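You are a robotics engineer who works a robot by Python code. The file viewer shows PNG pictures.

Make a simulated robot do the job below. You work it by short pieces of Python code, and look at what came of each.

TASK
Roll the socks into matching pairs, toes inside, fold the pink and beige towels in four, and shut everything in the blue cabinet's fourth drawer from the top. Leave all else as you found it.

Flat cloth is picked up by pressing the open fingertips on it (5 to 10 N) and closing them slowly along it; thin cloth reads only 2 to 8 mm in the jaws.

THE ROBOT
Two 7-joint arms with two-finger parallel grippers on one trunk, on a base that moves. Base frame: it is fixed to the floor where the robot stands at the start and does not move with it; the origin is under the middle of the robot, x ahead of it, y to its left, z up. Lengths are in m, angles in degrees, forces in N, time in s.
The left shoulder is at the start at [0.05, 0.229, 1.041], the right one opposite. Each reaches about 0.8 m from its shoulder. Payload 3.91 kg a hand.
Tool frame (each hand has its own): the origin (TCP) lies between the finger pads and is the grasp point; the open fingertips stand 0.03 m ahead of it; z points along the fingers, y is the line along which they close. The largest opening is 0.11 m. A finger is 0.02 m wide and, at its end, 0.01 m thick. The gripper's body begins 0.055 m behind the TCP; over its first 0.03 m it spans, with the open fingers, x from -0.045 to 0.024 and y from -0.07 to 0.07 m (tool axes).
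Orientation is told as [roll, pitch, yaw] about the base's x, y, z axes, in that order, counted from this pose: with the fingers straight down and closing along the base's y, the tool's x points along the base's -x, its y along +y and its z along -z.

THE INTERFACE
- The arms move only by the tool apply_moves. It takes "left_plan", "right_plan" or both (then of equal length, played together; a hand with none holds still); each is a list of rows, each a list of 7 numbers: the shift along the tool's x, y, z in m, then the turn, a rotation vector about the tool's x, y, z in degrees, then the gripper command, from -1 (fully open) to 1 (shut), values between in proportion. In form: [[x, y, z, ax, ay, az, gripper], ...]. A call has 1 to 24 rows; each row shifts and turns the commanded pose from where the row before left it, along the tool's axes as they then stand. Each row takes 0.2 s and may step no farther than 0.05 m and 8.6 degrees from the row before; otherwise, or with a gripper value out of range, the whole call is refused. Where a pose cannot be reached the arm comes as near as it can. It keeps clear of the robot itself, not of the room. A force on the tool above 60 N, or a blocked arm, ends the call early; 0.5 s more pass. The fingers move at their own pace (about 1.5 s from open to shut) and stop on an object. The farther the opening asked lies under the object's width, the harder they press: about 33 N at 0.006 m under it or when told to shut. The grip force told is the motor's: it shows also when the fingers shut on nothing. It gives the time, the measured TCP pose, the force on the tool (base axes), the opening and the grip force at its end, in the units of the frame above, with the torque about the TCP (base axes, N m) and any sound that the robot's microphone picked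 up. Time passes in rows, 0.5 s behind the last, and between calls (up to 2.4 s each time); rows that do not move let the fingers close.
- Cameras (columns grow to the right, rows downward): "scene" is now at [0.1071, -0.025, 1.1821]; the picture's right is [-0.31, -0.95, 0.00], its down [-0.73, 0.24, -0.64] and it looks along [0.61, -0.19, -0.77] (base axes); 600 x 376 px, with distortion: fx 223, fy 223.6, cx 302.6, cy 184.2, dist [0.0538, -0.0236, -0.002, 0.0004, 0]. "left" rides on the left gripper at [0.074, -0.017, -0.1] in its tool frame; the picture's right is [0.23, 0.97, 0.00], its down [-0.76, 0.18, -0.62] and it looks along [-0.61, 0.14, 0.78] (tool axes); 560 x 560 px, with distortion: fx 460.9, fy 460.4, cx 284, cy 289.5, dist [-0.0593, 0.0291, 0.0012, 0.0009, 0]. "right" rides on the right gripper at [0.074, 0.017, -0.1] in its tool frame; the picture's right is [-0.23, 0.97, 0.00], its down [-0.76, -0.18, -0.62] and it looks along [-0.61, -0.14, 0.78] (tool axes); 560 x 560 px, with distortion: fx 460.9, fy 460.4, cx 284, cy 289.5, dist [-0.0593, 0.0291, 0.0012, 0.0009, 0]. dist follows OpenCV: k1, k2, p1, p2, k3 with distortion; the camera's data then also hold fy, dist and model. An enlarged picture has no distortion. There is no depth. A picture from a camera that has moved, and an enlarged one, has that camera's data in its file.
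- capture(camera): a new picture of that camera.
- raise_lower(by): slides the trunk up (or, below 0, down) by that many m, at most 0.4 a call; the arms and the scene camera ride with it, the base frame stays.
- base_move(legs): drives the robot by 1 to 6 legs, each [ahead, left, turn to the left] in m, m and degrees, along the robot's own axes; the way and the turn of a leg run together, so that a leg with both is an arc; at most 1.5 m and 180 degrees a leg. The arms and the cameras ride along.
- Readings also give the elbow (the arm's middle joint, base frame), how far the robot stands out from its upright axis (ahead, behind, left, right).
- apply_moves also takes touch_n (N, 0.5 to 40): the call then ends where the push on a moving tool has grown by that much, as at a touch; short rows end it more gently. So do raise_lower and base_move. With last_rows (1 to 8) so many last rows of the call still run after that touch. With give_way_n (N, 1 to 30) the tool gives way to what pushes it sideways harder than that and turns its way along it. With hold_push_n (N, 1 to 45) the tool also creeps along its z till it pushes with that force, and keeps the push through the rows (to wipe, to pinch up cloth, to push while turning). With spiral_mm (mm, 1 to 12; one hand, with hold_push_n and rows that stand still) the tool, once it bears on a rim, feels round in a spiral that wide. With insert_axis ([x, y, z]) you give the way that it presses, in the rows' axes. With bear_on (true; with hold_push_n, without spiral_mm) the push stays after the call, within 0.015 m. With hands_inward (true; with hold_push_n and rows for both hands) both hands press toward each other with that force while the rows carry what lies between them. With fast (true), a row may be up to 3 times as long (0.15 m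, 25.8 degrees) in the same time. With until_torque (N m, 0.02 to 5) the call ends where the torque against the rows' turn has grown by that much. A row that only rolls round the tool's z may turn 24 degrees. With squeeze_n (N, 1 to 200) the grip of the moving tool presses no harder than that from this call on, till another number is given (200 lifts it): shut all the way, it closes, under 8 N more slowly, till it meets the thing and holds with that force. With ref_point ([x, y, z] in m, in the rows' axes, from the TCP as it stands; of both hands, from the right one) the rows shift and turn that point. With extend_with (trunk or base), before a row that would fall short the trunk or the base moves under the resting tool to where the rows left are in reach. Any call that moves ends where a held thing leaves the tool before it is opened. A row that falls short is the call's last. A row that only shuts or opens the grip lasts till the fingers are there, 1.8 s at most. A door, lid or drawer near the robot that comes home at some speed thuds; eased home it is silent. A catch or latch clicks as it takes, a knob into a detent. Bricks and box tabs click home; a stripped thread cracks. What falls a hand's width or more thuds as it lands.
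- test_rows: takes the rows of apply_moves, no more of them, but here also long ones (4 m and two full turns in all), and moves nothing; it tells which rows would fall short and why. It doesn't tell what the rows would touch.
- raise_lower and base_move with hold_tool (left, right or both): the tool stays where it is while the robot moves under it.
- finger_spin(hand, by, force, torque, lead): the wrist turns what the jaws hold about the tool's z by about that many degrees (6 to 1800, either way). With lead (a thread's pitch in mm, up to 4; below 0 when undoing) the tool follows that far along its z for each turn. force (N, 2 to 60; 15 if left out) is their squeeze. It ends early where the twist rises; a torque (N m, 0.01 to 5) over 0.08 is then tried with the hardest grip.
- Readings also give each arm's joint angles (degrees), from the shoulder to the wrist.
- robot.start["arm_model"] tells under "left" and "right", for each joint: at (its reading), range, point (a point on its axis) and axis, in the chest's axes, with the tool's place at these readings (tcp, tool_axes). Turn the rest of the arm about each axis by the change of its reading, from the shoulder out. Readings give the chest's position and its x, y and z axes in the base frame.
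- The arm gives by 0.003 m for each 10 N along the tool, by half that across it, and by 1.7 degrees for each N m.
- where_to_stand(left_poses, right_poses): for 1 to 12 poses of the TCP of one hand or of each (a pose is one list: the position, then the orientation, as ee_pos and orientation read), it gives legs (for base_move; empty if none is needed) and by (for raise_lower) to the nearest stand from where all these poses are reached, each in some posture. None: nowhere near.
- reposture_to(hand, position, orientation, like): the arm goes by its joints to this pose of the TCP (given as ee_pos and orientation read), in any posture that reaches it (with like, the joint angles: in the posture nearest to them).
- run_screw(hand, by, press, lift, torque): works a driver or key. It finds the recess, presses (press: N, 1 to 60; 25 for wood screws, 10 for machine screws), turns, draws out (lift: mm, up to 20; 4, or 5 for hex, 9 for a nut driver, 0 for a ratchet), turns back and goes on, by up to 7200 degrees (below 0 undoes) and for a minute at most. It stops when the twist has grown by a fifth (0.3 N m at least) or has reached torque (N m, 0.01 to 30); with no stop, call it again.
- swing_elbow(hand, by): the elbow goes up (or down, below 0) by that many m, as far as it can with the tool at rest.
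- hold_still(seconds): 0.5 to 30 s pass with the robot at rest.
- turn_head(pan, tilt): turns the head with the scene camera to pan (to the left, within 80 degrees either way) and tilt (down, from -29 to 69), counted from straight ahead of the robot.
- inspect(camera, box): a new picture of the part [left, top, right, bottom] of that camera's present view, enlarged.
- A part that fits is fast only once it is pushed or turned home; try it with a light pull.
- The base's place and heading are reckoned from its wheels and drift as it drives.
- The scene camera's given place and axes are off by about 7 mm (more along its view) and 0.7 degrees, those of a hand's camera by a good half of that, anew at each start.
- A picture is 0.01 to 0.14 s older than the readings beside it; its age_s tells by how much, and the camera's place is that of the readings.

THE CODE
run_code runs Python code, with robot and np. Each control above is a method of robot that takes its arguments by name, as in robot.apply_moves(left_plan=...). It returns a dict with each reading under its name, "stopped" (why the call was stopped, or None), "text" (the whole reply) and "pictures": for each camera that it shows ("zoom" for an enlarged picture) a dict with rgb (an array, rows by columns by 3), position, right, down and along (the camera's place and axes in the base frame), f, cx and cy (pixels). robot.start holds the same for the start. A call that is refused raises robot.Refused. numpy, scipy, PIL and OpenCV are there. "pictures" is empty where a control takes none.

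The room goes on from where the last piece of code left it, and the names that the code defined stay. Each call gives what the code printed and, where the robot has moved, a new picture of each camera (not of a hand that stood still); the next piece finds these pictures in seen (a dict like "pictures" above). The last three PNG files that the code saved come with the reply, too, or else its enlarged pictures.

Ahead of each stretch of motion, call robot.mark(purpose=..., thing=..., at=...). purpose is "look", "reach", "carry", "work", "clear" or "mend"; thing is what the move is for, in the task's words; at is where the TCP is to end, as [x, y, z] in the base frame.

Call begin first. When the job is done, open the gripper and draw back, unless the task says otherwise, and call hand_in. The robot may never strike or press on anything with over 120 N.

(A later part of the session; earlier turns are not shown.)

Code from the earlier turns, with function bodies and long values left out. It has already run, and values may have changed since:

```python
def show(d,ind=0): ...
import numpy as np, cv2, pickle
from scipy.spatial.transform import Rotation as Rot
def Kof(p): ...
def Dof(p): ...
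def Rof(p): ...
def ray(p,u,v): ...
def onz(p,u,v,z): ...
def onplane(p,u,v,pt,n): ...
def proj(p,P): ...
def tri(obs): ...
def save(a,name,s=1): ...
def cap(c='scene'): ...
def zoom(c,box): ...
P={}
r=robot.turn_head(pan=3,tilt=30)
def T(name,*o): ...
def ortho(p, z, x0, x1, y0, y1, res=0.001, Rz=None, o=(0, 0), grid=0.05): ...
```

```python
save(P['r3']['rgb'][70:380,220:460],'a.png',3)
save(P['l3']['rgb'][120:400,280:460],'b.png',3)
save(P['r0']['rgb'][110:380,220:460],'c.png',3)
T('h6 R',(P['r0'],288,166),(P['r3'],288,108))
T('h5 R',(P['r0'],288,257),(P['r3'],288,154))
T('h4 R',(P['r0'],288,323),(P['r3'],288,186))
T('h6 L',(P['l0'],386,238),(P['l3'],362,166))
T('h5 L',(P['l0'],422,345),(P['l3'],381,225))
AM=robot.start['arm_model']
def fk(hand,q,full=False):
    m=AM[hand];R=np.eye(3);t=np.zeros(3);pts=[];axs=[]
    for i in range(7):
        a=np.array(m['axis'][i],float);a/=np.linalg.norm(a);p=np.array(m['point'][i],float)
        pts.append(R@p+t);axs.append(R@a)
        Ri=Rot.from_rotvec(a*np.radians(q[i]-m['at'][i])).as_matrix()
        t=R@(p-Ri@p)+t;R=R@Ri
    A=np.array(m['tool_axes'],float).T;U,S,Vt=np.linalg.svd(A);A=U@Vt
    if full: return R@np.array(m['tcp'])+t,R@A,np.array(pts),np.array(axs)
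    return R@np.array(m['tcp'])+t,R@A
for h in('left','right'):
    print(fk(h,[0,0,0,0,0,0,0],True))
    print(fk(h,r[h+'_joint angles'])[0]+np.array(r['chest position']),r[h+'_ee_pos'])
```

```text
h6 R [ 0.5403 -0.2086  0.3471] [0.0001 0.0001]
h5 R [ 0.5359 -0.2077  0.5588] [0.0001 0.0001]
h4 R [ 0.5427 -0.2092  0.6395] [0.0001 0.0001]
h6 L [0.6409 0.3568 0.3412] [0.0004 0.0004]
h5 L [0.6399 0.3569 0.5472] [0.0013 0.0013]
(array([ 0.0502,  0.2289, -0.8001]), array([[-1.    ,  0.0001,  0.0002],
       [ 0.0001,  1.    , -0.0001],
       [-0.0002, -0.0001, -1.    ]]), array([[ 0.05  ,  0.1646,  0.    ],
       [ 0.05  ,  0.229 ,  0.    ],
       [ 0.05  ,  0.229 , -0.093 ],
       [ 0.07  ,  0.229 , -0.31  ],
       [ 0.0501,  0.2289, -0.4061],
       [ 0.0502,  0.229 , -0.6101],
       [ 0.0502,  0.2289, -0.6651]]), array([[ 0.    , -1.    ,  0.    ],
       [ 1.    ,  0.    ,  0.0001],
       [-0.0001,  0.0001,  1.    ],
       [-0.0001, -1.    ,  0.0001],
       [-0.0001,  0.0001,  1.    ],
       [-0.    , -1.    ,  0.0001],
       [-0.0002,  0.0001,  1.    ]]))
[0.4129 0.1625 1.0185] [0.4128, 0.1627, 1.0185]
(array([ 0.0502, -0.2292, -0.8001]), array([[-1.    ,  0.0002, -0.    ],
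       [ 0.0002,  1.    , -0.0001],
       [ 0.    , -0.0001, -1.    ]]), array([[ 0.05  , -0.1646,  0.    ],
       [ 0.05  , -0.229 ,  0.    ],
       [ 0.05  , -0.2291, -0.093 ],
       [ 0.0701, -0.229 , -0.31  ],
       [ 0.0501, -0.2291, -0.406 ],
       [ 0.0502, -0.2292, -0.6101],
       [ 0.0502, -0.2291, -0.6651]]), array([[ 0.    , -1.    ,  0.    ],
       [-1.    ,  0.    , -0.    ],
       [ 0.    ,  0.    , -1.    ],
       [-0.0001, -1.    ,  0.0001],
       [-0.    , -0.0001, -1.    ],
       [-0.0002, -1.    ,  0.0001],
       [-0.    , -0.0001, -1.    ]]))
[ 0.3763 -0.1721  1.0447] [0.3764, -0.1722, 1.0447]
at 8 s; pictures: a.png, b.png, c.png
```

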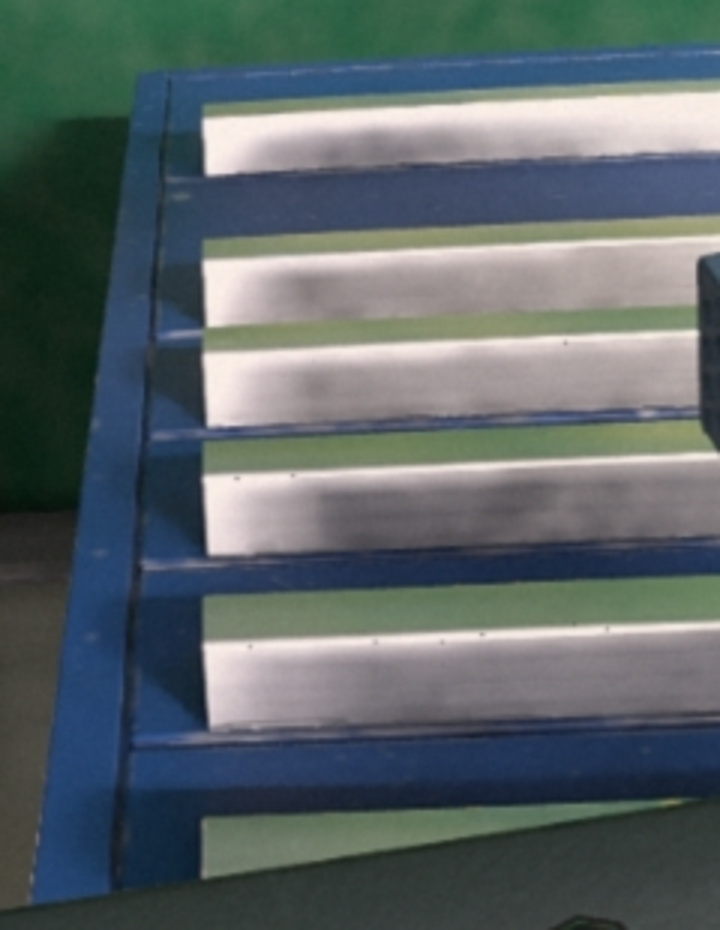

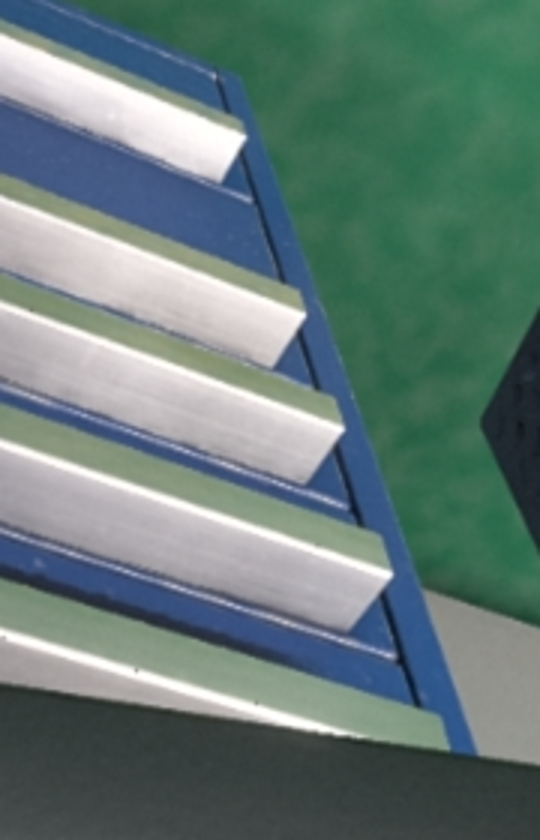

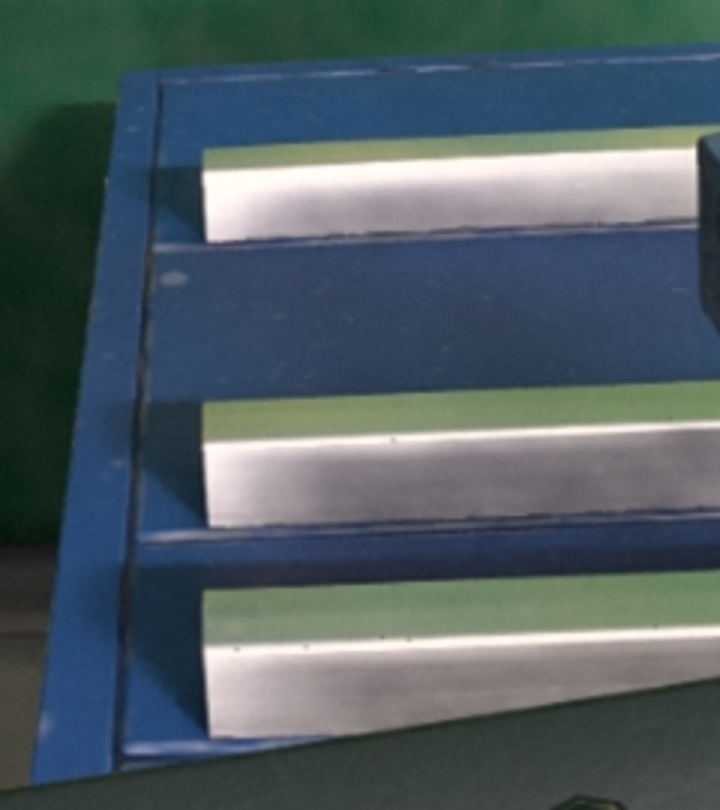

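```python
robot.mark(purpose='look',thing='floor between base and cabinet',at=[0.3763,-0.1723,1.0455])
r=robot.turn_head(pan=0,tilt=45)
P['s4']=cap()
print(P['s4']['position'])
z=zoom('scene',[180,250,420,376])
for v in (300,320,340,360,375): print(v,onz(P['s4'],300,v,0),onz(P['s4'],300,v,0.3))
```

```text
[0.1164 0.     1.4282]
300 [0.5767 0.0155 0.    ] [0.48   0.0123 0.3   ]
320 [0.4744 0.0147 0.    ] [0.3992 0.0116 0.3   ]
340 [0.3832 0.014  0.    ] [0.3271 0.011  0.3   ]
360 [0.3012 0.0133 0.    ] [0.2624 0.0105 0.3   ]
375 [0.2448 0.0128 0.    ] [0.2178 0.0101 0.3   ]
at 9 s; pictures: scene, 029_zoom.png
```

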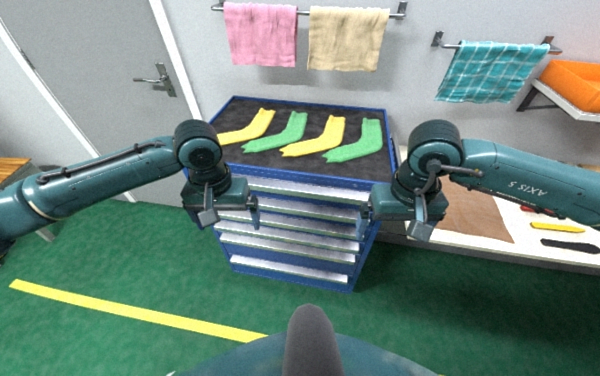

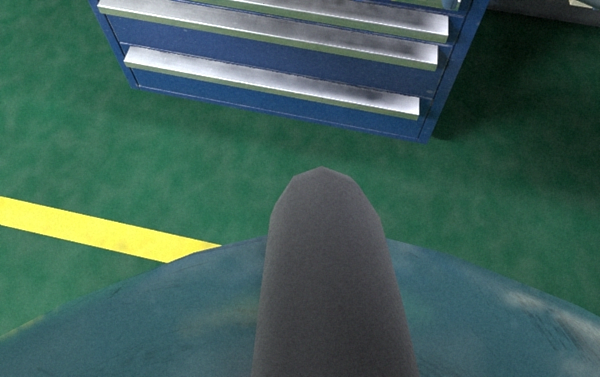

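```python
from scipy.spatial.transform import Slerp
from scipy.interpolate import PchipInterpolator
from scipy.optimize import least_squares
R0=np.diag([-1.,1,-1])
def Rz(a): return Rot.from_euler('z',a,degrees=True).as_matrix()
def Ry(a): return Rot.from_euler('y',a,degrees=True).as_matrix()
def Rx(a): return Rot.from_euler('x',a,degrees=True).as_matrix()
def rpy2R(o): return Rot.from_euler('xyz',o,degrees=True).as_matrix()@R0
def R2rpy(R): return Rot.from_matrix(R@R0.T).as_euler('xyz',degrees=True)
def rv(ax,a): ax=np.array(ax,float);return Rot.from_rotvec(ax/np.linalg.norm(ax)*np.radians(a)).as_matrix()
def unit(v): v=np.array(v,float);return v/np.linalg.norm(v)
# work frame W: x into the cabinet, y left; cabinet front at x=0.40, centred on y=0
WY=-10.2;WO=np.array([0.2283,0.1398,0.]);WR=Rz(WY)
def w2b(p): return WR@np.array(p,float)+WO
def b2w(p): return WR.T@(np.array(p,float)-WO)
def picW(p):
    q=dict(p);q['position']=b2w(p['position'])
    for k in('right','down','along'): q[k]=WR.T@np.array(p[k])
    return q
S=dict(r)
def upd(r):
    global S
    if 'left_ee_pos' in r or 'right_ee_pos' in r: S.update({k:v for k,v in r.items() if k!='pictures'})
    return r
def pose(h): return b2w(S[h+'_ee_pos']),WR.T@rpy2R(S[h+'_orientation'])
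def chest(): return b2w(S['chest position']),WR.T@np.array(S['chest axes'],float).T
def g_of(gap): return float(np.clip(1-2*gap/0.11,-1,1))
GR={'left':-1.,'right':-1.}
def down(yaw,tilt=0,tdir=0):
    # fingers down, yaw about z; then fingertips leaned by tilt towards azimuth tdir
    return rv([np.sin(np.radians(tdir)),-np.cos(np.radians(tdir)),0],tilt)@Rz(yaw)@R0
def frame(z,x=None,y=None):
    z=unit(z)
    if x is not None: x=unit(np.array(x,float)-z*(z@np.array(x,float)));y=np.cross(z,x)
    else: y=unit(np.array(y,float)-z*(z@np.array(y,float)));x=np.cross(y,z)
    return np.array([x,y,z]).T
def st(hs=('left','right')):
    print('t',S['clock'],'stopped:',S.get('stopped'),'| base',b2w(list(S['robot x, y, heading'][:2])+[0])[:2],round(S['robot x, y, heading'][2]-WY,1),'chest z',S['chest position'][2])
    for h in hs:
        p,R=pose(h);print(h,p,'rpy',np.round(R2rpy(R),1),'z',np.round(R[:,2],2),'F',np.round(WR.T@np.array(S[h+'_force']),1),'gap',S[h+'_finger_gap'],'gf',S[h+'_gripper_force'],'q',S[h+'_joint angles'],'elb',np.round(b2w(S[h+'_elbow']),2))
    for l in S['text'].split('\n'):
        if l.split(':')[0] not in S and l.strip(): print('  >',l)
    for k in S:
        if 'sound' in k and k in S['text']: print('  >',k,S[k])
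def ang(Ra,Rb): return np.degrees(np.linalg.norm(Rot.from_matrix(Ra.T@Rb).as_rotvec()))
def build(wps,v=0.04,w=7.5,nmin=1,starts=None):
    # wps: {hand:[(p,R,gap or None[,v]),...]} same length for both; returns poses per row
    hs=list(wps);n=len(wps[hs[0]]);K={}
    for h in hs:
        p,R=starts[h] if starts else pose(h);k=[(p,R,GR[h])]
        for wp in wps[h]:
            k.append((k[-1][0] if wp[0] is None else np.array(wp[0],float),k[-1][1] if wp[1] is None else wp[1],k[-1][2] if wp[2] is None else g_of(wp[2])))
        K[h]=k
    dur=[]
    for i in range(n):
        d=0.3
        for h in hs:
            vv=wps[h][i][3] if len(wps[h][i])>3 else v
            d=max(d,np.linalg.norm(K[h][i+1][0]-K[h][i][0])/vv,ang(K[h][i][1],K[h][i+1][1])/w)
        dur.append(d)
    t=np.r_[0,np.cumsum(dur)];N=max(nmin,int(np.ceil(t[-1])))
    while True:
        ts=np.linspace(0,t[-1],N+1);out={};ok=True
        for h in hs:
            ps=np.array([k[0] for k in K[h]])
            pp=PchipInterpolator(t,ps)(ts) if n>1 else np.array([ps[0]+(ps[1]-ps[0])*x/t[-1] for x in ts])
            RR=Slerp(t,Rot.from_matrix(np.array([k[1] for k in K[h]])))(np.clip(ts,0,t[-1])).as_matrix()
            gg=[K[h][min(n,max(1,int(np.searchsorted(t,x-1e-9))))][2] for x in ts]
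            out[h]=list(zip(pp,RR,gg))
            if np.linalg.norm(np.diff(pp,axis=0),axis=1).max()>0.049 or max(ang(RR[i],RR[i+1]) for i in range(N))>8.5: ok=False
        if ok: return out
        N+=1
def torows(seq):
    return [[*map(float,seq[i][1].T@(seq[i+1][0]-seq[i][0])),*map(float,np.degrees(Rot.from_matrix(seq[i][1].T@seq[i+1][1]).as_rotvec())),float(seq[i+1][2])] for i in range(len(seq)-1)]
def play(seqs,test=False,**kw):
    rows={h:torows(s) for h,s in seqs.items()};N=len(next(iter(rows.values())))
    if test:
        k=int(np.ceil(N/24));sub={}
        for h,s in seqs.items():
            idx=list(range(0,N,k))+[N];sub[h+'_plan']=torows([s[i] for i in idx])
        t=robot.test_rows(**sub);print(N,'rows;',t['text']);return t
    nc=int(np.ceil(N/24));cuts=np.linspace(0,N,nc+1).round().astype(int)
    for a,b in zip(cuts[:-1],cuts[1:]):
        r=upd(robot.apply_moves(**{h+'_plan':rows[h][a:b] for h in rows},**kw))
        for h in rows: GR[h]=rows[h][b-1][6]
        if r['stopped']: print('STOPPED',r['stopped']);break
    return r
def go(left=None,right=None,v=0.04,w=7.5,nmin=1,test=False,**kw):
    wps={h:x for h,x in(('left',left),('right',right)) if x is not None}
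    return play(build(wps,v,w,nmin),test,**kw)
def mark(purpose,thing,at): robot.mark(purpose=purpose,thing=thing,at=[float(x) for x in w2b(at)])
LIM=np.array(AM['left']['range'],float)
def ik(h,p,R,q0=None,ch=None,wq=0.0005,fix={}):
    c,Rc=ch if ch is not None else chest()
    pl=Rc.T@(np.array(p)-c);Rl=Rc.T@R
    q0=np.clip(np.array(S[h+'_joint angles'] if q0 is None else q0,float),LIM[:,0]+1.01,LIM[:,1]-1.01)
    def f(q):
        a,B=fk(h,q);return np.r_[(a-pl)*10,Rot.from_matrix(B@Rl.T).as_rotvec()*2,wq*np.radians(q-q0)*10,[np.radians(q[i]-x)*2 for i,x in fix.items()]]
    s=least_squares(f,q0,bounds=(LIM[:,0]+1,LIM[:,1]-1));a,B=fk(h,s.x)
    return s.x,np.linalg.norm(a-pl),ang(B,Rl)
save(ortho(picW(P['z3a']),0.975,0.36,0.9,-0.38,0.38,0.0007),'a.png')
for by in (0,0.06,0.1):
  ch=(np.array([0.01,by,1.2785]),np.eye(3))
  for nm,p in dict(Y1=(0.52,0.235,0.995),Y2=(0.52,-0.04,0.995),G1=(0.52,0.09,0.995),G2=(0.515,-0.185,0.995)).items():
    q,e,a=ik('right',p,down(-54),ch=ch);print(by,nm,np.round(q),round(e,4),round(a,1))
```

```text
0 Y1 [  78.  -22.  -90.   42. -102.   73.  -62.] 0.043 11.2
0 Y2 [  68.   14.  -74.   76. -113.   94.  -68.] 0.0 0.0
0 G1 [  72.  -10.  -77.   51. -114.   91.  -67.] 0.0 0.0
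0 G2 [  66.   36.  -71.   88. -110.   93.  -78.] 0.0 0.0
0.06 Y1 [  78.  -22.  -90.   37. -100.   80.  -67.] 0.0152 4.1
0.06 Y2 [  67.   23.  -73.   82. -112.   94.  -71.] 0.0 0.0
0.06 G1 [  70.    2.  -75.   65. -114.   93.  -66.] 0.0 0.0
0.06 G2 [  65.   44.  -70.   89. -108.   91.  -85.] 0.0 0.0
0.1 Y1 [  74.  -21.  -78.   35. -113.   88.  -71.] 0.0 0.0
0.1 Y2 [  66.   29.  -72.   85. -111.   94.  -74.] 0.0 0.0
0.1 G1 [  69.    9.  -75.   72. -114.   94.  -67.] 0.0 0.0
0.1 G2 [  65.   48.  -70.   88. -107.   90.  -90.] 0.0 0.0
at 9 s; pictures: a.png
```

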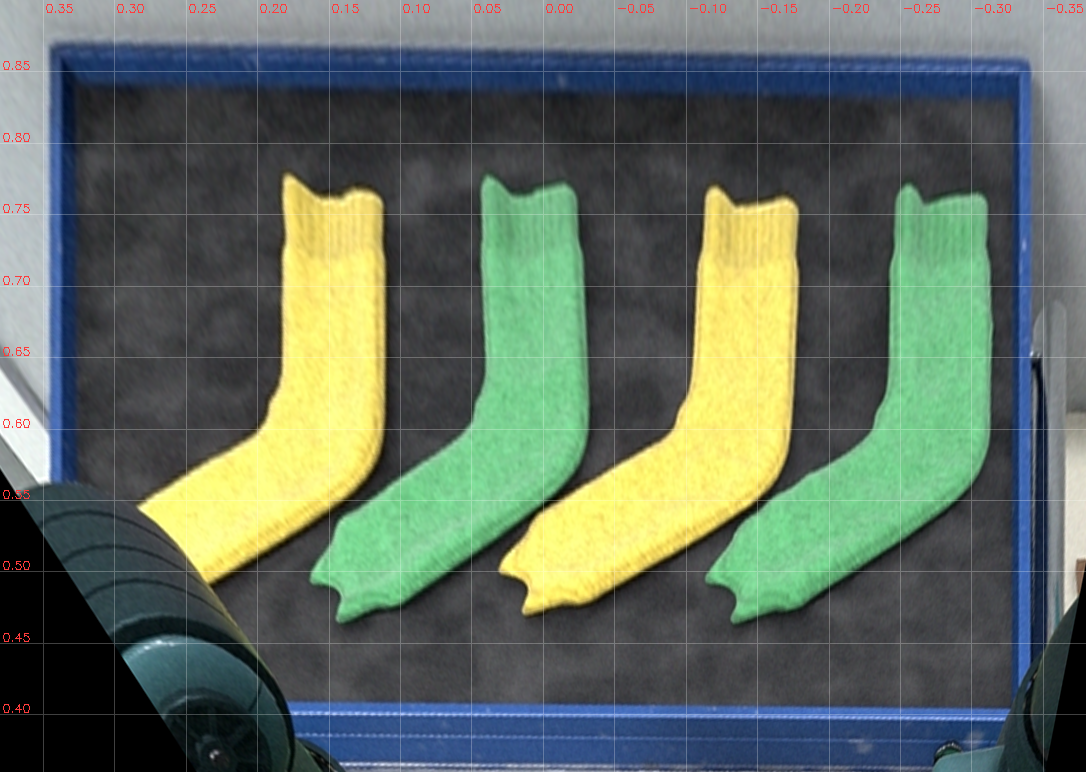

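```python
BX,BY=0.02,0.16
ch=(np.array([BX,BY,1.2785]),np.eye(3))
for nm,p in dict(Y1=(0.70,0.148,0.995),Y2=(0.695,-0.14,0.995),G1=(0.70,0.005,0.995),G2=(0.695,-0.275,0.995)).items():
  for tl in (20,30,40):
    q,e,a=ik('right',p,down(0,tl,0),ch=ch);print(nm,tl,np.round(q),round(e,4),round(a,1))
for tl in (30,45,60):
    q,e,a=ik('right',(0.54,0.1,1.42),down(25,tl,25),ch=ch);print('high',tl,np.round(q),round(e,4),round(a,1))
def straight(h,p,d,ch,q0):
    c,Rc=ch;pl=Rc.T@(np.array(p)-c);dl=Rc.T@unit(d)
    def f(x):
        a,B=fk(h,list(x)+[0,0,0]);return np.r_[(a-pl)*10,(B[:,2]-dl)*1.0]
    s=least_squares(f,q0,bounds=(LIM[:4,0]+1,LIM[:4,1]-1));a,B,pts,_=fk(h,list(s.x)+[0,0,0],True)
    return s.x,Rc@a+c,Rc@B,Rc@pts[3]+c
for p,d in [((0.54,0.15,1.13),(0.5,-0.866,0)),((0.54,0.15,1.13),(0.5,-0.866,-0.3)),((0.52,0.12,1.15),(0.4,-0.9,-0.1)),((0.56,0.39,1.15),(0.87,-0.5,0))]:
    q,a,B,el=straight('left',p,d,ch,[60,40,-70,100]);print(np.round(q),a,B[:,2],'x',B[:,0],'elbow',el)
    for s in (260,290,320,335):
        print('   ',s,fk('left',list(q)+[s/2,0,s/2])[1][:,0])
```

```text
Y1 20 [  79.  -17.  -80.    8. -114.   63. -152.] 0.0017 0.4
Y1 30 [  76.   -3.  -85.   38. -125.   61. -131.] 0.0 0.0
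Y1 40 [  74.    2.  -88.   50. -138.   57. -118.] 0.0 0.0
Y2 20 [  73.   30.  -75.   48. -111.   66. -162.] 0.0 0.0
Y2 30 [  70.   36.  -76.   60. -118.   57. -153.] 0.0 0.0
Y2 40 [  68.   41.  -77.   69. -128.   47. -142.] 0.0 0.0
G1 20 [  75.   14.  -79.   45. -116.   68. -148.] 0.0 0.0
G1 30 [  73.   20.  -81.   58. -125.   61. -137.] 0.0 0.0
G1 40 [  71.   25.  -82.   67. -138.   55. -126.] 0.0 0.0
G2 20 [  82.   40.  -99.   43.  -90.   54. -171.] 0.0128 5.3
G2 30 [  81.   44. -100.   49.  -90.   44. -171.] 0.0046 2.1
G2 40 [  68.   48.  -75.   55. -107.   40. -171.] 0.0 0.0
high 30 [ 110.   18.  -60.   75.  -97.  105. -147.] 0.0 0.0
high 45 [ 107.   25.  -59.   90. -105.   94. -141.] 0.0 0.0
high 60 [ 102.   31.  -58.  103. -115.   83. -135.] 0.0 0.0
[ 55.  39. -73. 103.] [0.5401 0.1501 1.1299] [ 0.4952 -0.8688  0.0028] x [ 0.7726  0.4389 -0.4589] elbow [0.282  0.5671 1.1377]
    260 [0.2572 0.1498 0.9547]
    290 [0.6376 0.3658 0.678 ]
    320 [0.8472 0.4838 0.2196]
    335 [ 0.8681  0.4948 -0.0404]
[  89.   39. -107.  103.] [0.5414 0.151  1.13  ] [ 0.4075 -0.8685 -0.2823] x [ 0.8934  0.4432 -0.0739] elbow [0.3239 0.5677 1.2698]
    260 [ 0.0312 -0.2956  0.9548]
    290 [ 0.4833 -0.0571  0.8736]
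    320 [0.806  0.1968 0.5583]
    335 [0.8896 0.3078 0.3373]
[ 72.  38. -89. 105.] [0.5204 0.1203 1.1499] [ 0.3823 -0.9192 -0.0943] x [ 0.8787  0.3932 -0.2707] elbow [0.3156 0.5629 1.2015]
    260 [ 0.1289 -0.0479  0.9905]
    290 [0.5691 0.1539 0.8077]
    320 [0.8569 0.3145 0.4085]
    335 [0.9172 0.3651 0.1596]
[ 23.  61. -34. 111.] [0.5605 0.3917 1.1491] [ 0.823  -0.5664  0.0425] x [ 0.5187  0.719  -0.4625] elbow [0.1469 0.6549 1.1375]
    260 [0.1378 0.2717 0.9525]
    290 [0.3948 0.6243 0.674 ]
    320 [0.5461 0.8097 0.215 ]
    335 [ 0.5679  0.8219 -0.0449]
at 9 s; pictures: none, as the robot has not moved
```

```python
def basepose():
    b=S['robot x, y, heading'];return b2w([b[0],b[1],0]),b[2]-WY
def rel(p,R):
    b,h=basepose();return Rz(h)@np.array(p,float)+b,Rz(h)@R
def drive(x,y,yaw=0,**kw):
    b,h=basepose();dt=yaw-h;d=Rz(-(h+dt/2))@(np.array([x,y,0])-b)
    k=1 if abs(dt)<1e-3 else np.radians(dt/2)/np.sin(np.radians(dt/2))
    return upd(robot.base_move(legs=[[float(d[0]*k),float(d[1]*k),float(dt)]],**kw))
pr,Rr=rel((0.60,-0.012,1.125),down(0,30,0));pr1,Rr1=rel((0.45,-0.11,1.10),down(0,10,0))
Rl=frame((0.80,-0.55,-0.25),x=(0,0,1))
print(R2rpy(Rl), ang(Rl,down(0)))
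q,e,a=ik('left',*rel((0.54,0.25,1.15),Rl),q0=[30,55,-40,110,120,-15,120]);print(q,e,a)
for s in (1,-1):
    Rl=frame((0.80,-0.55,-0.25),x=(0,0,s));print(s,ang(Rl,down(0)))
    q=np.array(S['left_joint angles']);p0,Ra=pose('left');p1,Rb=rel((0.54,0.25,1.15),Rl);sl=Slerp([0,1],Rot.from_matrix([Ra,Rb]))
    for t in np.linspace(0,1,9)[1:]:
        q,e,a=ik('left',p0+(p1-p0)*t,sl(t).as_matrix(),q0=q);print(np.round(q),round(e,4),round(a,1))
```

```text
[  0.      75.5593 145.4915] 152.8834250801147
[ 18.7689  55.2383 -15.2247 113.2466  70.6314 -32.9369 171.    ] 3.4510360406251645e-06 0.0024117415235448015
1 152.8834250801147
[ 60.  47. -63. 108.  81. -91.  70.] 0.0 0.0
[ 57.  52. -57. 105.  89. -84.  77.] 0.0 0.0
[ 53.  56. -51. 103.  97. -75.  84.] 0.0 0.0
[ 48.  60. -47. 103. 103. -65.  92.] 0.0 0.0
[ 43.  63. -43. 104. 109. -53. 102.] 0.0 0.0
[ 38.  67. -41. 106. 111. -40. 114.] 0.0 0.0
[ 37.  70. -43. 110. 105. -25. 135.] 0.0 0.0
[ 19.  55. -15. 113.  71. -33. 171.] 0.0 0.0
-1 81.98349732171926
[ 63.  47. -69. 116.  67. -92.  60.] 0.0 0.0
[ 62.  52. -67. 120.  63. -84.  55.] 0.0 0.0
[ 61.  58. -65. 122.  59. -75.  50.] 0.0 0.0
[ 59.  63. -63. 124.  56. -64.  45.] 0.0 0.0
[ 57.  67. -62. 123.  54. -52.  41.] 0.0 0.0
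[ 54.  71. -61. 122.  52. -39.  36.] 0.0 0.0
[ 53.  73. -61. 118.  53. -25.  30.] 0.0 0.0
[ 56.  74. -67. 113.  59. -10.  20.] 0.0 0.0
at 9 s; pictures: none, as the robot has not moved
```

```python
Rl=frame((0.80,-0.55,-0.25),x=(0,0,1))
pl,RL=rel((0.52,0.27,1.16),Rl);p0,Ra=pose('left');sl=Slerp([0,1],Rot.from_matrix([Ra,RL]))
pl1=rel((0.45,0.21,1.11),Rl)[0]
pr,Rr=rel((0.59,-0.012,1.13),down(0,30,0));pr1,Rr1=rel((0.46,-0.11,1.11),down(0,12,0))
L=[(pl1,sl(0.45).as_matrix(),None),(pl,RL,None)];Rr_=[(pr1,Rr1,0.09),(pr,Rr,0.09)]
t=go(L,Rr_,w=8.2,test=True)
print({k:v for k,v in t.items() if k not in('text','pictures')})
```

```text
19 rows; every row is in reach
{'stopped': None, 'every row is in reach': ''}
at 9 s; pictures: scene
```

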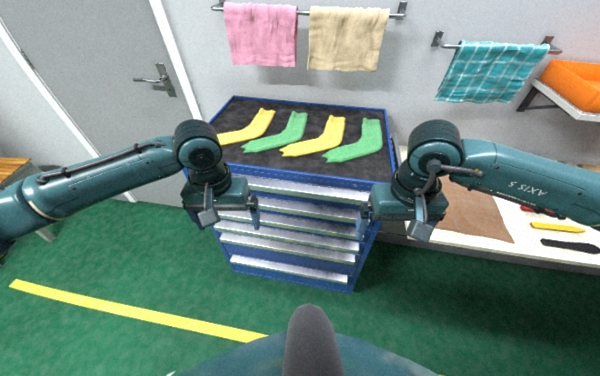

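```python
mark('reach','yellow sock',(0.60,0.148,1.13))
go(L,Rr_,w=8.2);st()
drive(0.01,0.16,0);st()
```

```text
t 14.4 stopped: None | base [-0.1992 -0.1782] 10.5 chest z 1.2803
left [0.2631 0.1817 1.1601] rpy [ -0.6  75.6 155.4] z [ 0.88 -0.39 -0.25] F [ 0.2 -0.1  0.2] gap 0.1098 gf 0.1 q [14.9, 65.8, -15.2, 116.2, 77.4, -25.6, 171.5] elb [-0.19  0.34  1.16]
right [ 0.3839 -0.0832  1.1304] rpy [  0.1 -29.9  10.3] z [ 0.49  0.09 -0.87] F [ 0.1  0.8 -0.4] gap 0.0901 gf 0.0 q [82.8, 11.4, -76.8, 78.6, -126.4, 86.9, -116.2] elb [ 0.2  -0.38  1.25]
t 17.7 stopped: None | base [0.0066 0.1637] -0.4 chest z 1.2804
left [0.528  0.4321 1.1601] rpy [ -0.6  75.6 145. ] z [ 0.8  -0.55 -0.25] F [ 0.3 -0.   0.3] gap 0.1098 gf 0.0 q [15.0, 65.8, -15.3, 116.2, 77.5, -25.6, 171.5] elb [0.11 0.67 1.16]
right [0.5992 0.1505 1.1306] rpy [  0.1 -29.9  -0.1] z [ 0.5   0.   -0.87] F [-0.   0.8 -0.4] gap 0.0901 gf 0.0 q [82.8, 11.4, -76.8, 78.6, -126.3, 86.9, -116.2] elb [ 0.36 -0.11  1.25]
at 18 s; pictures: scene, right, left
```

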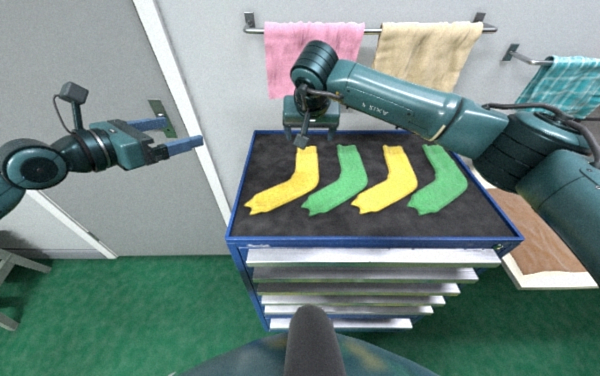

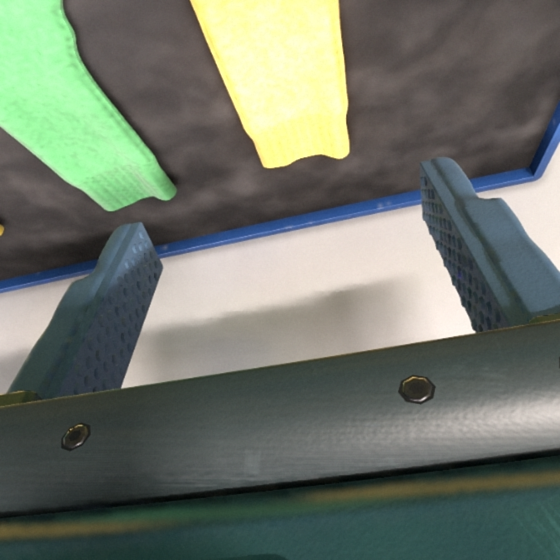

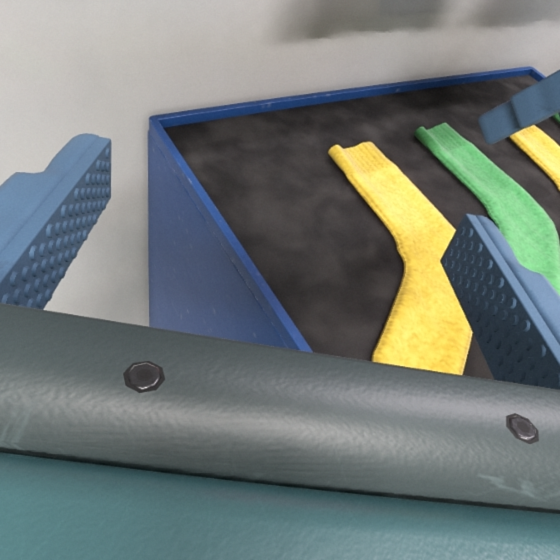

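```python
def grab(tag):
    for c in('scene','left','right'): P[c[0]+tag]=picW(cap(c))
def zoomW(c,box): return picW(zoom(c,box))
grab('5')
P['z5']=zoomW('scene',[220,110,530,260])
T('BL rim',(P['l5'],150,117),(P['r5'],541,178),(P['s5'],252,130))
T('Y1 cuff R corner',(P['l5'],371,142),(P['r5'],263,167),(P['s5'],316,146))
T('G1 cuff R corner',(P['l5'],446,123),(P['r5'],107,210),(P['s5'],354,146))
T('Y1 cuff L corner',(P['l5'],332,147),(P['r5'],347,156))
a=ortho(P['z5'],0.965,0.36,0.9,-0.38,0.38,0.0007);save(a,'a.png')
a=np.hstack([ortho(P[k],0.965,0.5,0.88,-0.1,0.38,0.0008) for k in('r5','l5')]);save(a,'b.png')
```

```text
BL rim [0.8553 0.3455 0.9763] [0.0013 0.0065 0.0059]
Y1 cuff R corner [0.7716 0.1154 0.9657] [0.0005 0.0056 0.0051]
G1 cuff R corner [ 0.7788 -0.0202  0.9644] [0.0022 0.0039 0.0019]
Y1 cuff L corner [0.764  0.1811 0.9748] [0.0021 0.0021]
at 18 s; pictures: a.png, b.png
```

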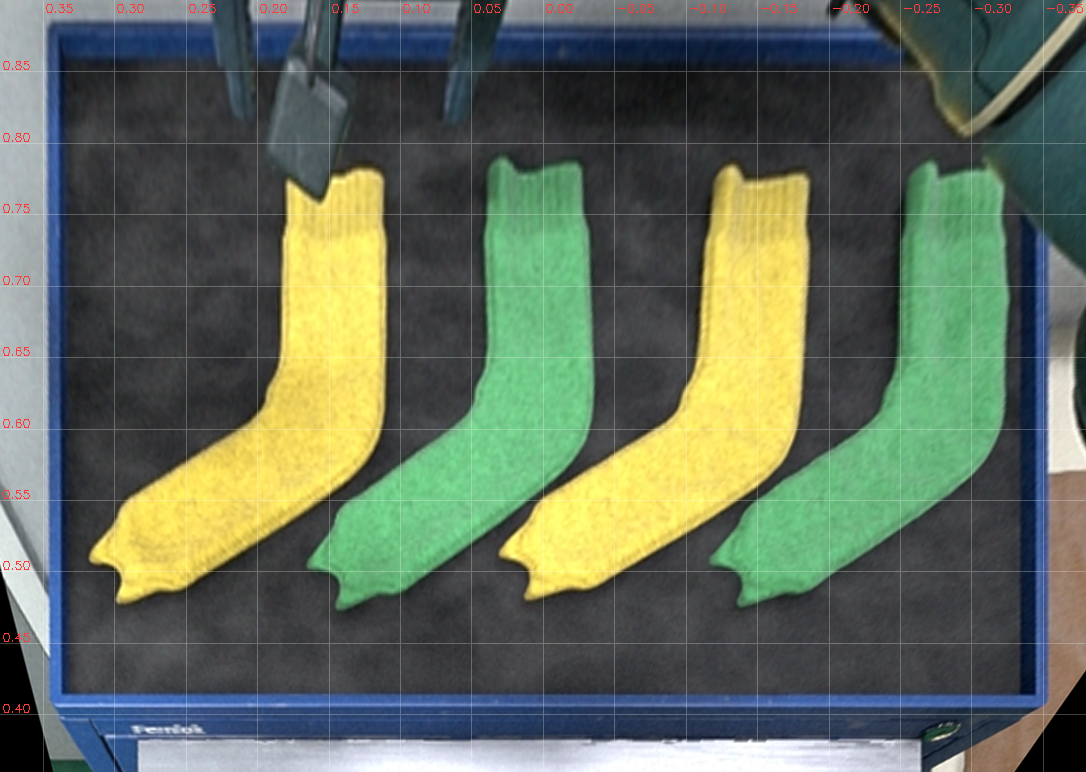

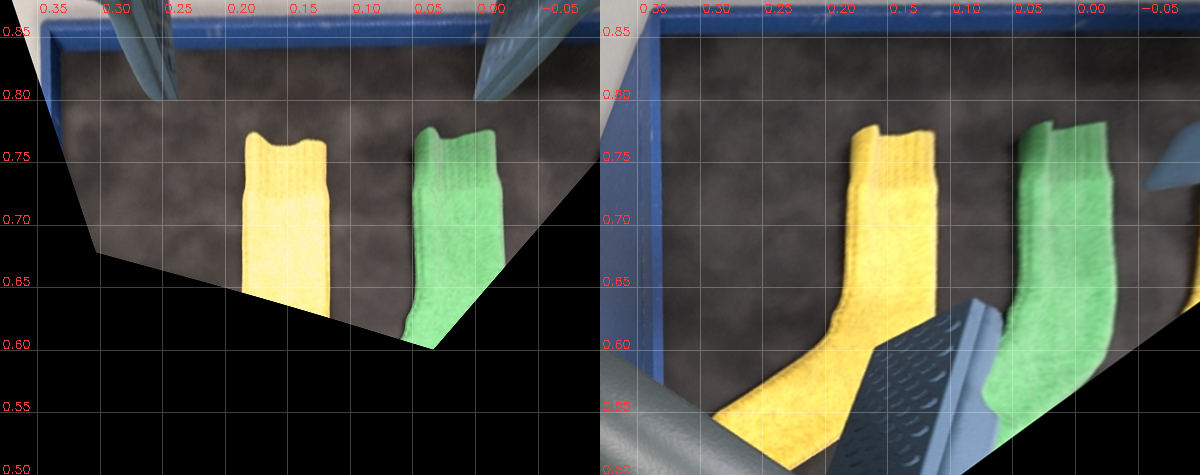

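```python
Rg=down(0,30,0)
mark('reach','left yellow sock',(0.69,0.151,0.99))
go(right=[((0.675,0.151,1.05),Rg,0.09),((0.69,0.151,1.008),Rg,0.09,0.02)],v=0.035)
go(right=[((0.69,0.151,0.98),Rg,None)],v=0.004,touch_n=3);st(['right'])
```

```text
STOPPED stopped in row 6 (right hand): the force on the tool changed by as much as was asked; the commanded pose now lies on the row's line, as far along as the tool got
t 21.0 stopped: stopped in row 6 (right hand): the force on the tool changed by as much as was asked; the commanded pose now lies on the row's line, as far along as the tool got | base [0.0065 0.1635] -0.4 chest z 1.28
right [0.6898 0.1513 0.9928] rpy [ -0.2 -30.3   0.1] z [ 0.5  -0.   -0.86] F [-0.2  0.2  0.6] gap 0.0901 gf 0.1 q [74.5, -4.6, -82.0, 35.6, -128.5, 60.6, -133.0] elb [ 0.35 -0.02  1.2 ]
at 21 s; pictures: scene, right
```

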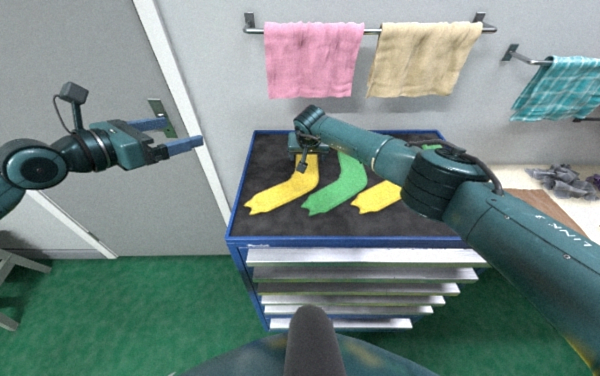

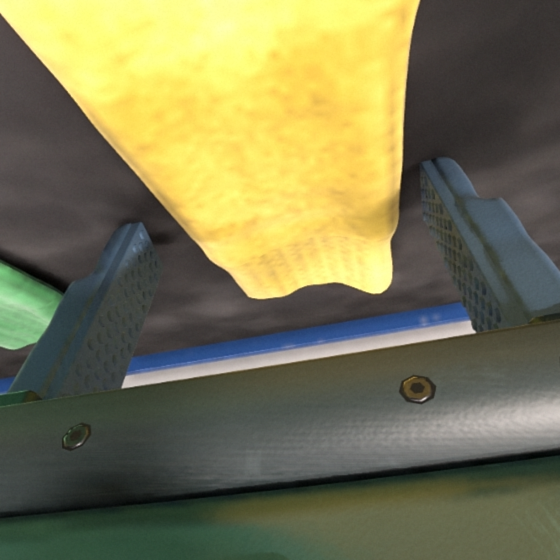

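```python
def grip(h,gaps,**kw):
    rows=[[0,0,0,0,0,0,g_of(g)] for g in gaps]
    r=upd(robot.apply_moves(**{h+'_plan':rows},**kw));GR[h]=rows[-1][6];return r
grip('right',[0.07,0.05,0.035,0.02,0.0],squeeze_n=15);st(['right'])
grab('6')
```

```text
t 25.9 stopped: None | base [0.0065 0.1635] -0.4 chest z 1.2801
right [0.6895 0.1508 0.993 ] rpy [ -0.1 -30.4   0.1] z [ 0.51 -0.   -0.86] F [0.1 0.8 0.8] gap 0.0057 gf 19.5 q [74.5, -4.2, -82.2, 36.2, -128.5, 60.6, -132.6] elb [ 0.36 -0.03  1.2 ]
at 26 s; pictures: scene, right
```

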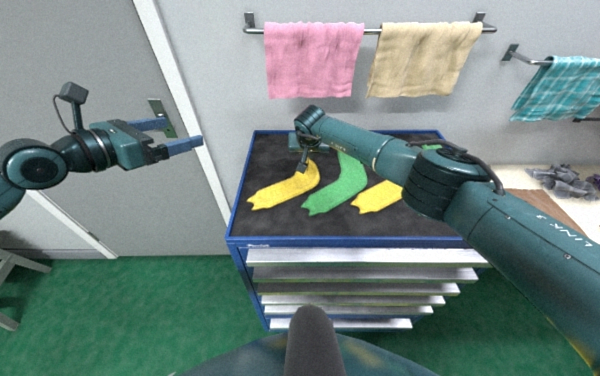

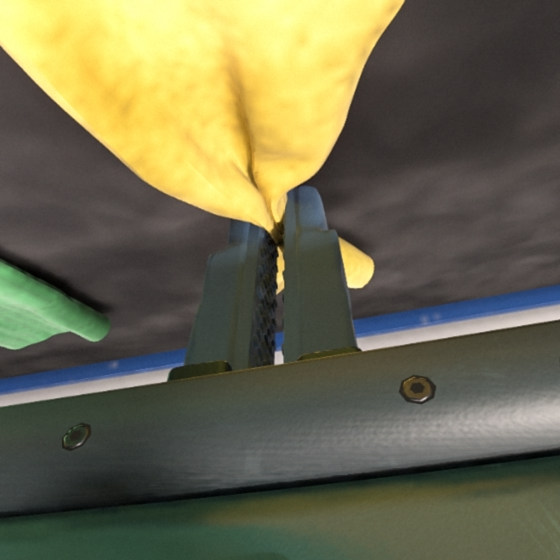

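```python
mark('carry','left yellow sock',(0.58,0.17,1.30))
go(right=[((0.675,0.155,1.08),down(0,32,0),None),((0.58,0.17,1.30),down(0,45,0),None)],v=0.03);st(['right'])
grab('7');P['z7']=zoomW('scene',[200,30,420,230])
```

```text
t 28.7 stopped: None | base [0.0066 0.1636] -0.4 chest z 1.28
right [0.5824 0.1701 1.3002] rpy [ -0.  -44.9  -0.1] z [ 0.71 -0.   -0.71] F [ 0.2  0.8 -0.3] gap 0.0057 gf 16.7 q [99.1, 9.3, -73.2, 83.1, -126.3, 94.2, -113.0] elb [ 0.36 -0.1   1.33]
at 29 s; pictures: scene, right, 052_zoom.png
```

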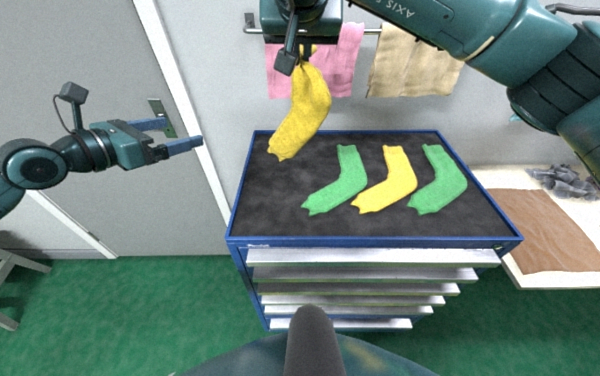

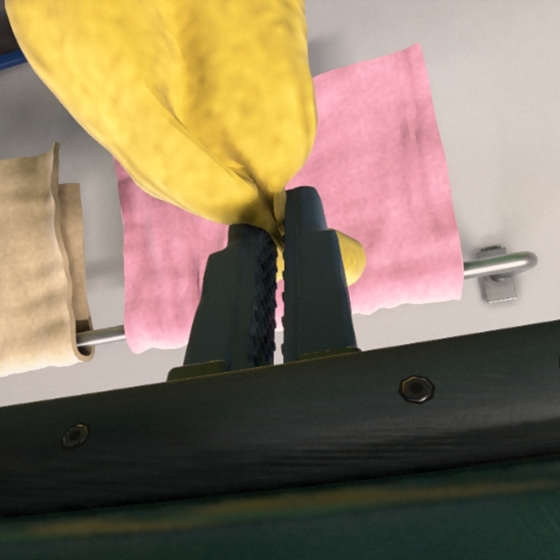

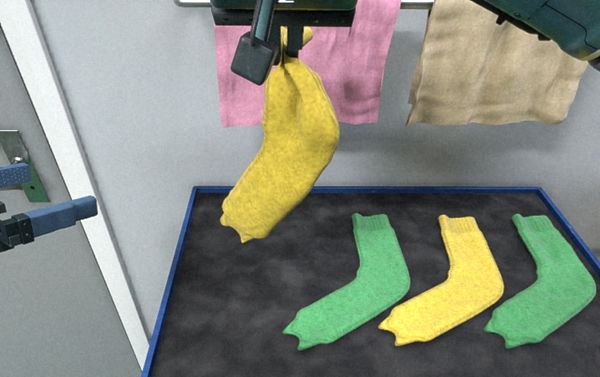

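```python
save(P['l7']['rgb'],'a.png',1.5)
P['z7b']=zoomW('scene',[250,40,360,170])
```

```text
at 31 s; pictures: a.png
```

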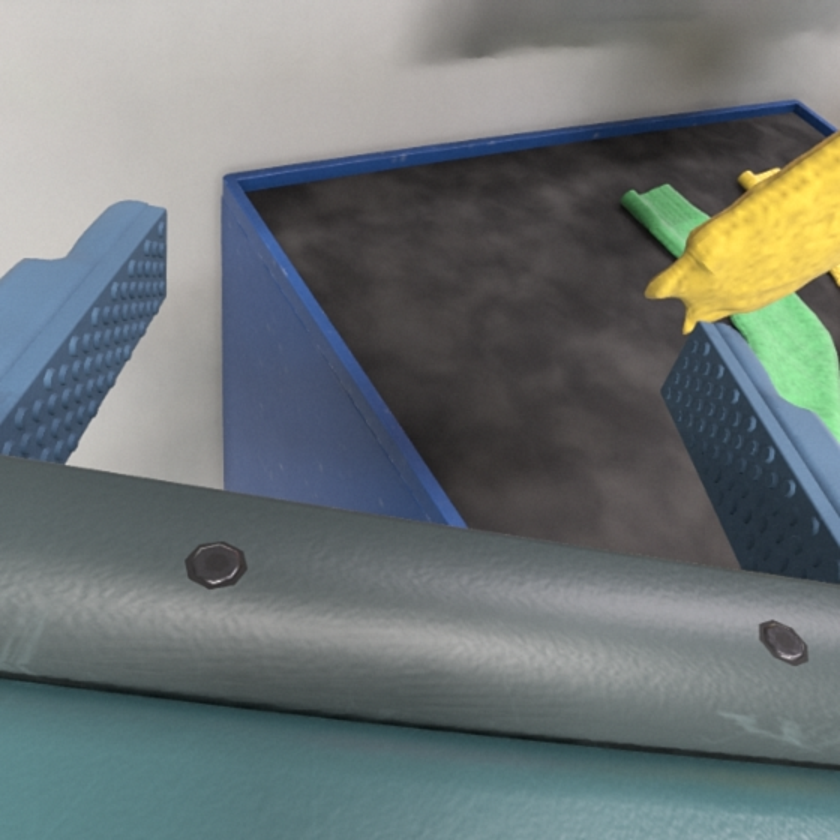

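```python
ta=T('tip a',(P['l7'],430,194),(P['z7'],221,222))
tb=T('tip b',(P['l7'],457,221),(P['z7'],243,242))
p,R=pose('right');print('fingertip',p+R[:,2]*0.025)
for nm,uv in dict(heel=(340,140),instep=(263,138),mid=(300,140)).items(): print(nm,onplane(P['z7'],*uv,(0.555,0,0),(1,0,0)))
save(P['z7b']['rgb'],'a.png',1.5)
save(ortho(P['z7'],0.966,0.42,0.85,-0.35,0.2,0.0006),'b.png')
```

```text
tip a [0.6018 0.2493 1.0782] [0.0026 0.0026]
tip b [0.5872 0.2198 1.056 ] [0.0018 0.0018]
fingertip [0.6    0.1701 1.2825]
heel [0.555 0.103 1.221]
instep [0.555  0.1841 1.2233]
mid [0.555  0.1452 1.221 ]
at 31 s; pictures: a.png, b.png
```

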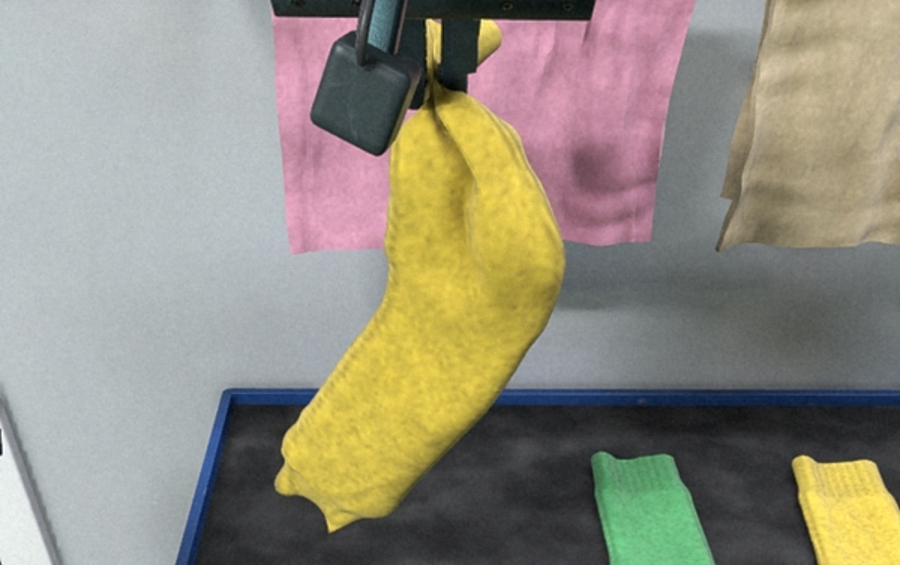

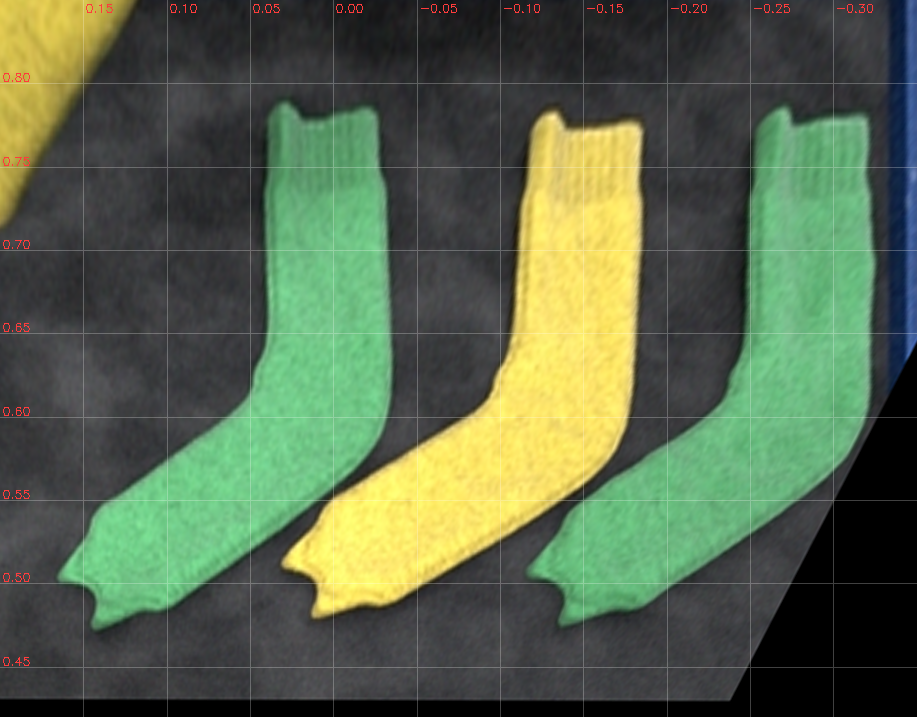

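```python
def tip(pt,R,gap=None,v=None,d=0.025):
    w=(np.array(pt,float)-R[:,2]*d,R,gap);return w if v is None else w+(v,)
Rw=[tip((0.50,0.03,1.27),down(-15,45,-15)),tip((0.462,-0.035,1.215),down(-23,45,-23),None,0.02),tip((0.50,-0.053,1.19),down(-23,45,-23),None,0.02),tip((0.58,-0.09,1.135),down(-20,42,-20),None,0.02),tip((0.655,-0.124,1.06),down(-10,36,-10),None,0.02),tip((0.703,-0.146,0.99),down(-2,30,0),None,0.02)]
go(right=Rw,v=0.03,test=True)
mark('carry','yellow sock onto its mate',Rw[-1][0])
go(right=Rw,v=0.03);st(['right'])
grab('8');P['z8']=zoomW('scene',[290,110,470,230])
```

```text
28 rows; every row is in reach
t 37.5 stopped: None | base [0.0065 0.1635] -0.4 chest z 1.2808
right [ 0.6895 -0.146   1.0105] rpy [  1.1 -30.1  -2.5] z [ 0.5  -0.   -0.86] F [ 0.   1.1 -0.1] gap 0.0057 gf 16.7 q [82.0, 36.3, -96.7, 57.9, -103.8, 49.6, -149.3] elb [ 0.32 -0.24  1.24]
at 37 s; pictures: scene, right, 061_zoom.png
```

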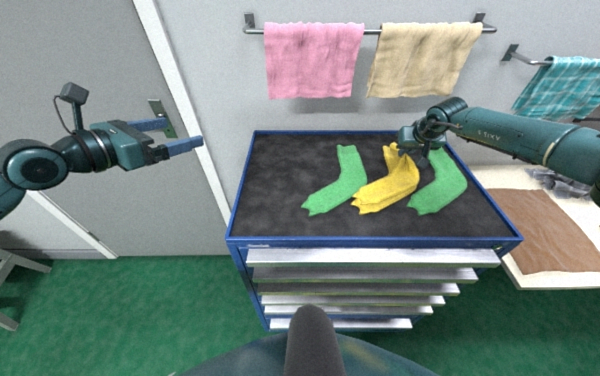

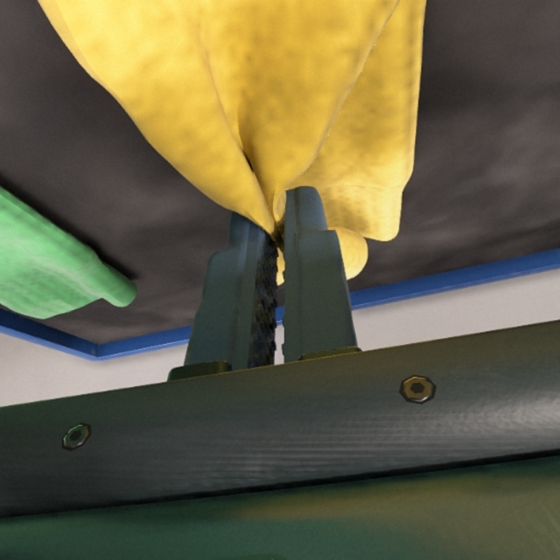

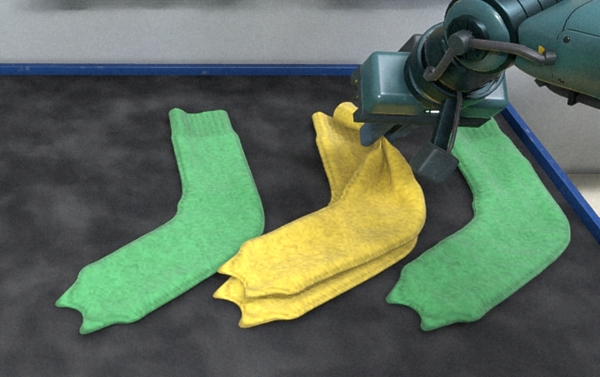

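```python
for uv in [(425,20),(414,165),(400,232)]: print(onz(P['r8'],*uv,0.968))
for uv in [(135,290),(0,187)]: print('green',onz(P['r8'],*uv,0.968))
save(ortho(P['z8'],0.972,0.42,0.85,-0.35,0.2,0.0006),'b.png')
z=zoomW('scene',[340,160,430,220])
```

```text
[ 0.6572 -0.0999  0.968 ]
[ 0.7146 -0.1011  0.968 ]
[ 0.7632 -0.1059  0.968 ]
green [ 0.7617 -0.2334  0.968 ]
green [ 0.6713 -0.2276  0.968 ]
at 37 s; pictures: b.png
```

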